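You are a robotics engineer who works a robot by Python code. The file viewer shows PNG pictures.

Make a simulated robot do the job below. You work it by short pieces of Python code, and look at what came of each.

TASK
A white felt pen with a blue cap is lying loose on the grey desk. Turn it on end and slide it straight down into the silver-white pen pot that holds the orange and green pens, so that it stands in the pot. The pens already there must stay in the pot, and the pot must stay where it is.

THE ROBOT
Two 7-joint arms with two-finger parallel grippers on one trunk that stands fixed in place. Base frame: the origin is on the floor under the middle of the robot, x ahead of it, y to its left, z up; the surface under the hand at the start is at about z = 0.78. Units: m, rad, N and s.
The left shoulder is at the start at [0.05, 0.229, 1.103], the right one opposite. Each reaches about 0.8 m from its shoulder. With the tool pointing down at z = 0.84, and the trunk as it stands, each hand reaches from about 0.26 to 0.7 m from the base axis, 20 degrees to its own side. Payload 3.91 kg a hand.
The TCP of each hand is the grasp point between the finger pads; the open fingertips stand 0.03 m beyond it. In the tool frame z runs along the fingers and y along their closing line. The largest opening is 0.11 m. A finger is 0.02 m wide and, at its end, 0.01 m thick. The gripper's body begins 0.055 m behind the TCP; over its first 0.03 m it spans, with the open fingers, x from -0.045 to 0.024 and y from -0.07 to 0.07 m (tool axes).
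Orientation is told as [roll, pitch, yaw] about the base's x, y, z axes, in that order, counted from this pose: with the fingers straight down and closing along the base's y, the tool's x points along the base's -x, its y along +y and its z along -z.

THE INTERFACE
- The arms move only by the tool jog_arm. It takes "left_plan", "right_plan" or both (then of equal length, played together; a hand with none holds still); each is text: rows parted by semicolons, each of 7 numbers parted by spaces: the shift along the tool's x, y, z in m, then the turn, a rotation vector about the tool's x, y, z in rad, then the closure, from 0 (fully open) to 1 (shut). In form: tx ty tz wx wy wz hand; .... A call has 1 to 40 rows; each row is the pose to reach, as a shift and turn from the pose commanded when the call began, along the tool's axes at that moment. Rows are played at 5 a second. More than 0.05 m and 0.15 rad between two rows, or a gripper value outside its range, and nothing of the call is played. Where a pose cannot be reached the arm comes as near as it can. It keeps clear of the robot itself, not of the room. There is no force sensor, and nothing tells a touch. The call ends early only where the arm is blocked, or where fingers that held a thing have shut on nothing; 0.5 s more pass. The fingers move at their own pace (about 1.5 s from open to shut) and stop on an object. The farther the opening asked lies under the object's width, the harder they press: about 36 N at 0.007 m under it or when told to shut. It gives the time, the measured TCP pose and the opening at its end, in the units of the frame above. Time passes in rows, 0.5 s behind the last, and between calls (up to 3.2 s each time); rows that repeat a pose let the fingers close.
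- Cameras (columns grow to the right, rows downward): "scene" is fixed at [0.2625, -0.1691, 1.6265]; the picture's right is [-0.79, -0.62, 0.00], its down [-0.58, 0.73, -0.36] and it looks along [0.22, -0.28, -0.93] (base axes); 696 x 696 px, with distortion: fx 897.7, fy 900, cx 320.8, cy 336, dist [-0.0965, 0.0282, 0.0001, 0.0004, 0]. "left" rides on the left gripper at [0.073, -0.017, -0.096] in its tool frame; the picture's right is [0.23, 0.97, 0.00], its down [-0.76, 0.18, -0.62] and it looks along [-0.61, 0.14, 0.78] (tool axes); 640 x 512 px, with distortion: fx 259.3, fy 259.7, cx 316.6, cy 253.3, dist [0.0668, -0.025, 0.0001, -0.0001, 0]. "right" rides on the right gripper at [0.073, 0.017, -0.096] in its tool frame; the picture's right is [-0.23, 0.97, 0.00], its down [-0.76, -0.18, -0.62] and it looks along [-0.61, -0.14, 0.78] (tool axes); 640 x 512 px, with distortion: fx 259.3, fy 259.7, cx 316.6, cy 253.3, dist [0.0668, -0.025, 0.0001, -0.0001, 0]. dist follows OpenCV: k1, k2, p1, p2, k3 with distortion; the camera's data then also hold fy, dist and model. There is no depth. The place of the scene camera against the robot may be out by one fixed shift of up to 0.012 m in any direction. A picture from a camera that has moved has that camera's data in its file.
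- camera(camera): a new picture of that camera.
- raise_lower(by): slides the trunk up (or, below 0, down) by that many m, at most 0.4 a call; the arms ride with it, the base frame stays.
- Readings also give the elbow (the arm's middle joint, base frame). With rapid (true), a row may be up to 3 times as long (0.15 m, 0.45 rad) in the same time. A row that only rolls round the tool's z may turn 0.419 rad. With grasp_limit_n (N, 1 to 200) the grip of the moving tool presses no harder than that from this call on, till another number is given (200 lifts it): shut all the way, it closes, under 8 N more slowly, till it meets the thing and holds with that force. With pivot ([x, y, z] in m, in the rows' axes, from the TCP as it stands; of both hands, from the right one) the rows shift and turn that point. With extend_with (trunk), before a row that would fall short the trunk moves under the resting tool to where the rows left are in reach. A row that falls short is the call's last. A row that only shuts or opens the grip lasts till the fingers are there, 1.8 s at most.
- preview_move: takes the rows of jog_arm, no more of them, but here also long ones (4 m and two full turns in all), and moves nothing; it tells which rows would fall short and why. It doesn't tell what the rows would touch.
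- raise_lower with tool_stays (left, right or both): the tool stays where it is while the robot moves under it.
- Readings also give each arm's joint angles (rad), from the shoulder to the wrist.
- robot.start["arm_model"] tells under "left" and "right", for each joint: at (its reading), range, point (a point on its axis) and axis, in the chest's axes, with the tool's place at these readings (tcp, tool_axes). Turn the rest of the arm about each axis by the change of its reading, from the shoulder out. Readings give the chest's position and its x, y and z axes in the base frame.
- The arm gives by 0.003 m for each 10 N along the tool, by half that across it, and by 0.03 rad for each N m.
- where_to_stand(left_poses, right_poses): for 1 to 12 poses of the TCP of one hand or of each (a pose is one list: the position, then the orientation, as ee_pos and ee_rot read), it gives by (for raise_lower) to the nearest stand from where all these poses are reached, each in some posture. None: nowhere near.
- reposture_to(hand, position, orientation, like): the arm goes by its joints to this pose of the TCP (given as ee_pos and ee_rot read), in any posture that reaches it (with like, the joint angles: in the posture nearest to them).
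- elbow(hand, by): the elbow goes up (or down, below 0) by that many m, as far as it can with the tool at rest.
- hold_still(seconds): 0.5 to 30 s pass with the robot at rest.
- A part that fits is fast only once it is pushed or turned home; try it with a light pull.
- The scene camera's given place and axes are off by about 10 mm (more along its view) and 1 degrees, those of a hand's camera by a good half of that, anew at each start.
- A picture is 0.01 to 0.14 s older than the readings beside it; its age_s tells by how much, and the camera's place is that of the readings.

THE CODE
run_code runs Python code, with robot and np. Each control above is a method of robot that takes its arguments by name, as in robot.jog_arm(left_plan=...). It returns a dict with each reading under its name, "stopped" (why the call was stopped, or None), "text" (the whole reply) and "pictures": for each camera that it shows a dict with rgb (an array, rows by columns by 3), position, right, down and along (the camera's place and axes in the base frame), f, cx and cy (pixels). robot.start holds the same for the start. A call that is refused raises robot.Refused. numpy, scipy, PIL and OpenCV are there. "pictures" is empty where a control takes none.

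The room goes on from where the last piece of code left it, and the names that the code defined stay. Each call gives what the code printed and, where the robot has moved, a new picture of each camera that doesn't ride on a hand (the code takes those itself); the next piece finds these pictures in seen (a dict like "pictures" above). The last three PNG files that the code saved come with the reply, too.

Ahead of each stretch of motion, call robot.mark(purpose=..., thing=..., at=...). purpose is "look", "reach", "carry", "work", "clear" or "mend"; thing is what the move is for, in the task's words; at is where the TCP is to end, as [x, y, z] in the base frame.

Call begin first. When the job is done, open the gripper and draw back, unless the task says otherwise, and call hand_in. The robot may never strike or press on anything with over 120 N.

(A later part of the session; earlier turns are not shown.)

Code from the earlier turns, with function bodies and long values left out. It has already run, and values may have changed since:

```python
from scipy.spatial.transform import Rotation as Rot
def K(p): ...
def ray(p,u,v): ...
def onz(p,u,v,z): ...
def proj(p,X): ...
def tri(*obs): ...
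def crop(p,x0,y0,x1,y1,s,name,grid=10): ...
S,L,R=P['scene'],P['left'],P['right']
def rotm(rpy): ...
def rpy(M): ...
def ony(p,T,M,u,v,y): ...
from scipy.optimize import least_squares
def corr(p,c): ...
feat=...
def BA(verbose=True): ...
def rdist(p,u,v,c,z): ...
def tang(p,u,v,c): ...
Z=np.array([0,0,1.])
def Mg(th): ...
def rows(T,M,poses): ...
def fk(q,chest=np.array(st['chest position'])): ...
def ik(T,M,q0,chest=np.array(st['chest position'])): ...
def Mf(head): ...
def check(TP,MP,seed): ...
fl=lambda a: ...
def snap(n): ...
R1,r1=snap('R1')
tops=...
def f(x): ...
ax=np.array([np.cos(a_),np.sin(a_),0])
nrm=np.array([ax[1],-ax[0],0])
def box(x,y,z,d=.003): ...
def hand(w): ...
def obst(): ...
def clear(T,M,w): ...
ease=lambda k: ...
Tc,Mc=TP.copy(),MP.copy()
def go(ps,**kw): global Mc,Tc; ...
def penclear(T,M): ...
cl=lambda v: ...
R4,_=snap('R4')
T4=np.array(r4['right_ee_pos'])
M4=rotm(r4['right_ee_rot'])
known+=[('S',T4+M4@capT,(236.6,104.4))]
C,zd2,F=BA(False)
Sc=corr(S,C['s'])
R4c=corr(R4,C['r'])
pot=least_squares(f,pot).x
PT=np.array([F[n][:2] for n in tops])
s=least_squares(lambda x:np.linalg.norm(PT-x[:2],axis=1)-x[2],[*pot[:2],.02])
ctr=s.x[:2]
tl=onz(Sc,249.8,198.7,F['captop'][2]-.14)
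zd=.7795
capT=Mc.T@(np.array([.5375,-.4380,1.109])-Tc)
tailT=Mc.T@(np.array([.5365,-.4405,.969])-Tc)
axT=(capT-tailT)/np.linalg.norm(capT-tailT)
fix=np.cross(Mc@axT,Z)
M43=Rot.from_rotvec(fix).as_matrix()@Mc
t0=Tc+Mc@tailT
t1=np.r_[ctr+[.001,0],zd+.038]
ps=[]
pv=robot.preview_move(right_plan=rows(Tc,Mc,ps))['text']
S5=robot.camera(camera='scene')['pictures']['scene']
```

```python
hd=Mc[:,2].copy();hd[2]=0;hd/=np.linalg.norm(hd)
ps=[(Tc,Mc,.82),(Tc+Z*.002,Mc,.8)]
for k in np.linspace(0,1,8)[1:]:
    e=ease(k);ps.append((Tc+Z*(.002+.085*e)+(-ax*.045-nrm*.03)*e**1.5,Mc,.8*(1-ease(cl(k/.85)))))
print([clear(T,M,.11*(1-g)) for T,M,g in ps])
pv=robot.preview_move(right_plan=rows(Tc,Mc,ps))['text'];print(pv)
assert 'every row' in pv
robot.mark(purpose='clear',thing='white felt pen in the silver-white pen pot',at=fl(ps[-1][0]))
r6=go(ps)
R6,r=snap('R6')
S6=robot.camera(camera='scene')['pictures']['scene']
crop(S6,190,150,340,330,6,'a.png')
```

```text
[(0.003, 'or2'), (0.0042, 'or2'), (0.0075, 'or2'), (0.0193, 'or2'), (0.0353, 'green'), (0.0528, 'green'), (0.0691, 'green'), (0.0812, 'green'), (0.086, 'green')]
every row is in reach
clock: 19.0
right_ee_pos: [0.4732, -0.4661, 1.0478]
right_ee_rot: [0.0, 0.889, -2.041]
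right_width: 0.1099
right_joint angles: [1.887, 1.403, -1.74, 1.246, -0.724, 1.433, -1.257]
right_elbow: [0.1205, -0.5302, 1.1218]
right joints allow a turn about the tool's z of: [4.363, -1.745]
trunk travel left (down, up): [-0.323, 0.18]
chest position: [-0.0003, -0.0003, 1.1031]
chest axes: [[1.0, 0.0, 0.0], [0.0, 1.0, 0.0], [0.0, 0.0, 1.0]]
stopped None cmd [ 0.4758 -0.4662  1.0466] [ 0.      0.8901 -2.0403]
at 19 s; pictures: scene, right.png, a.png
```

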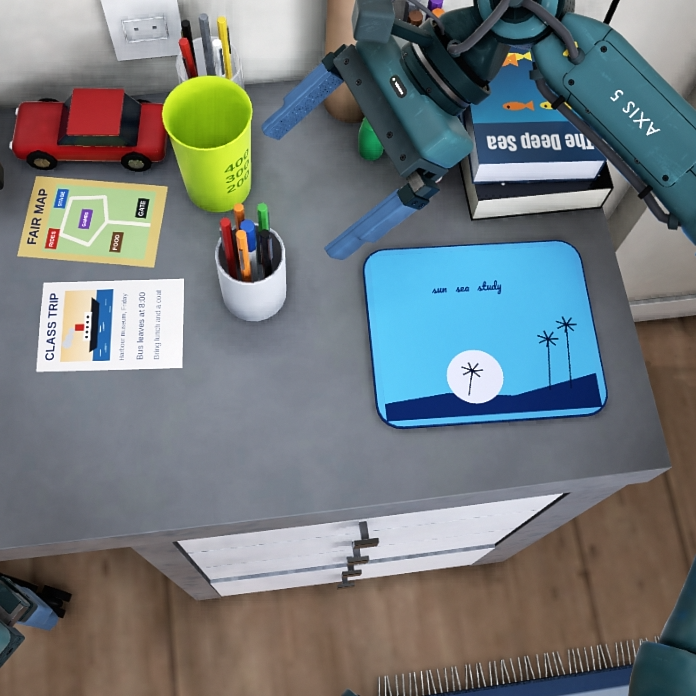

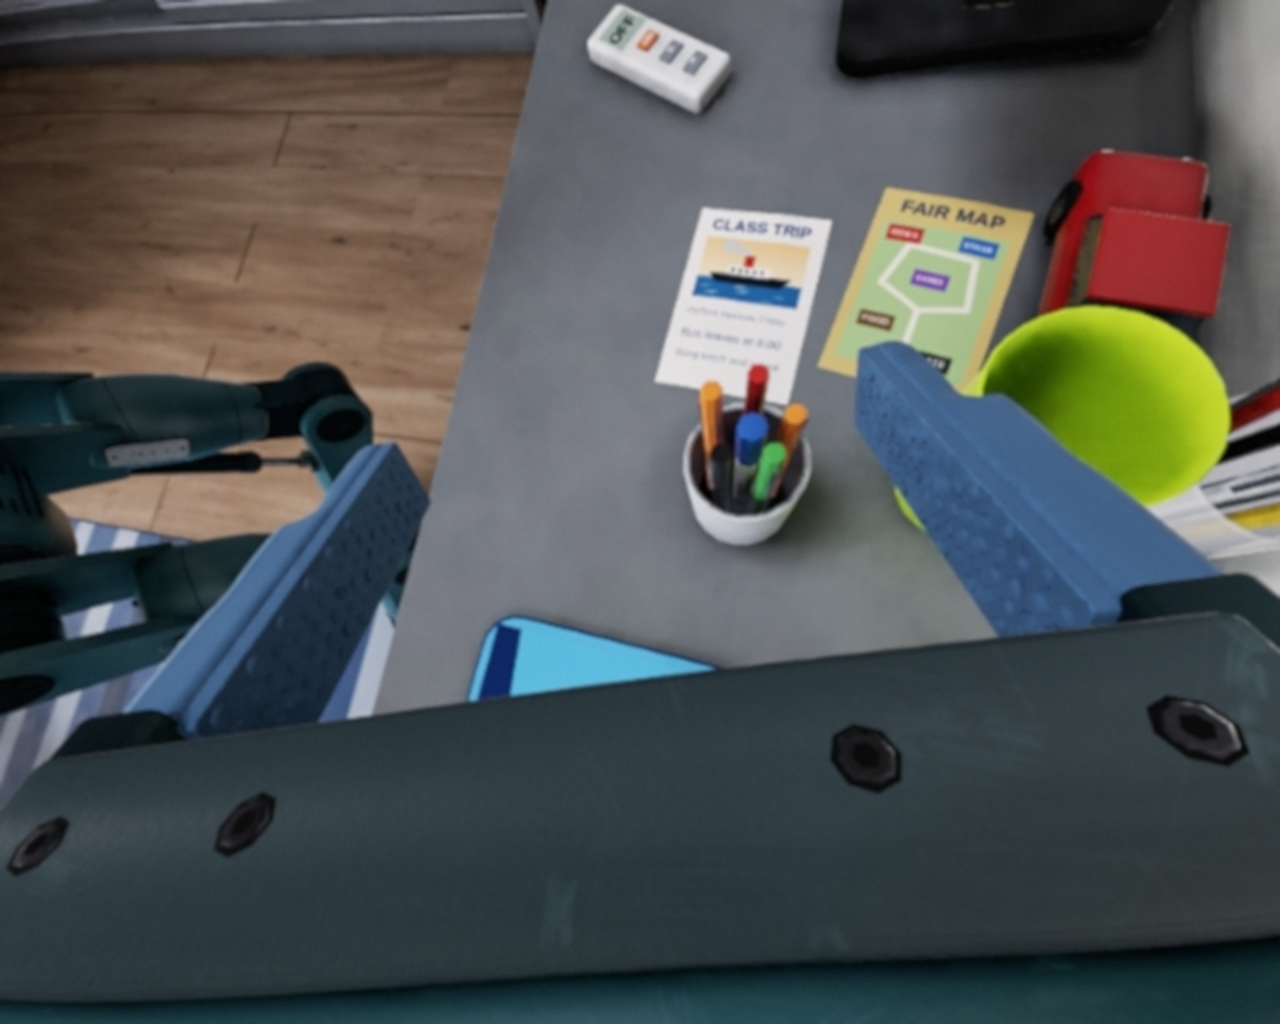

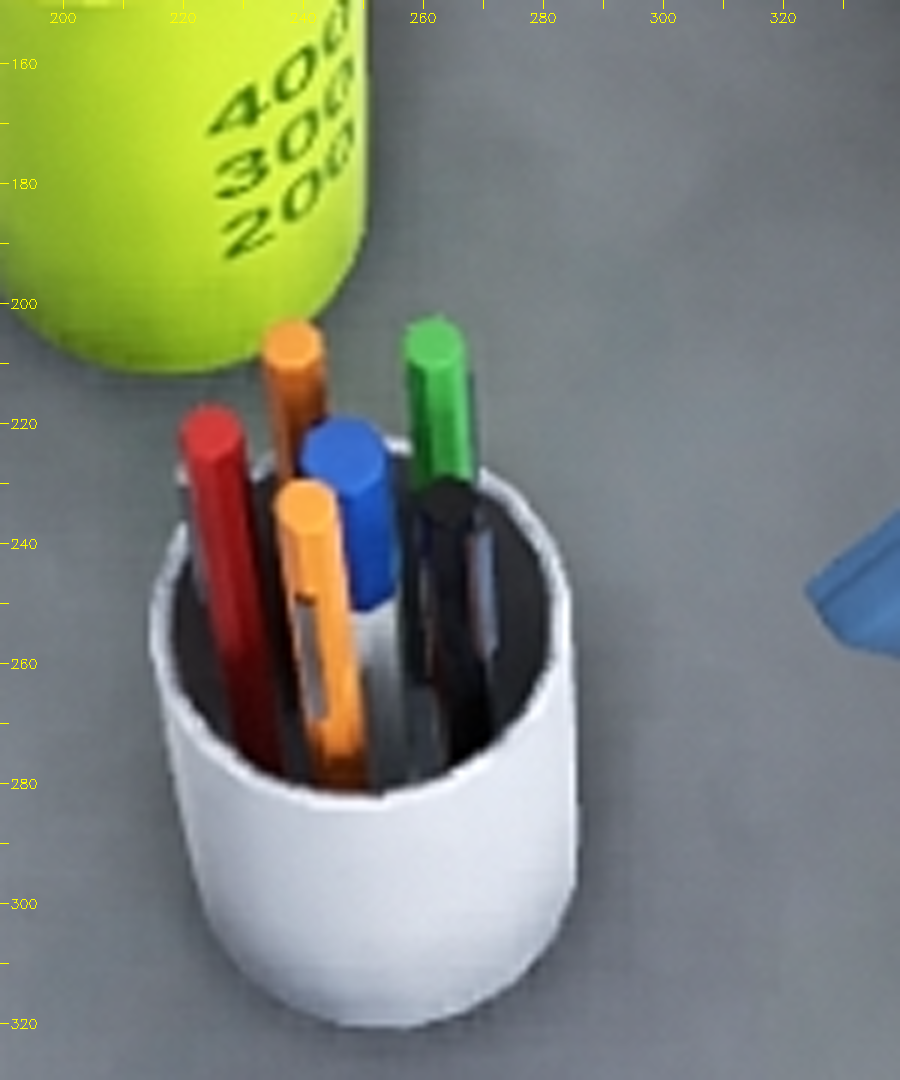

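```python
X,e=tri((Sc,246.7,224.8),(corr(R6,C['r']),376,214));print(X,e,'top above desk',X[2]-zd,'off centre',X[:2]-pot[:2])
```

```text
[ 0.5396 -0.4374  0.9238] [np.float64(0.0005963959033487714), np.float64(0.0005963959033488547)] top above desk 0.14425479010833264 off centre [ 0.0009 -0.0013]
at 19 s; pictures: none, as the robot has not moved
```

Request:
hand_in()

```text
Handed in.
```

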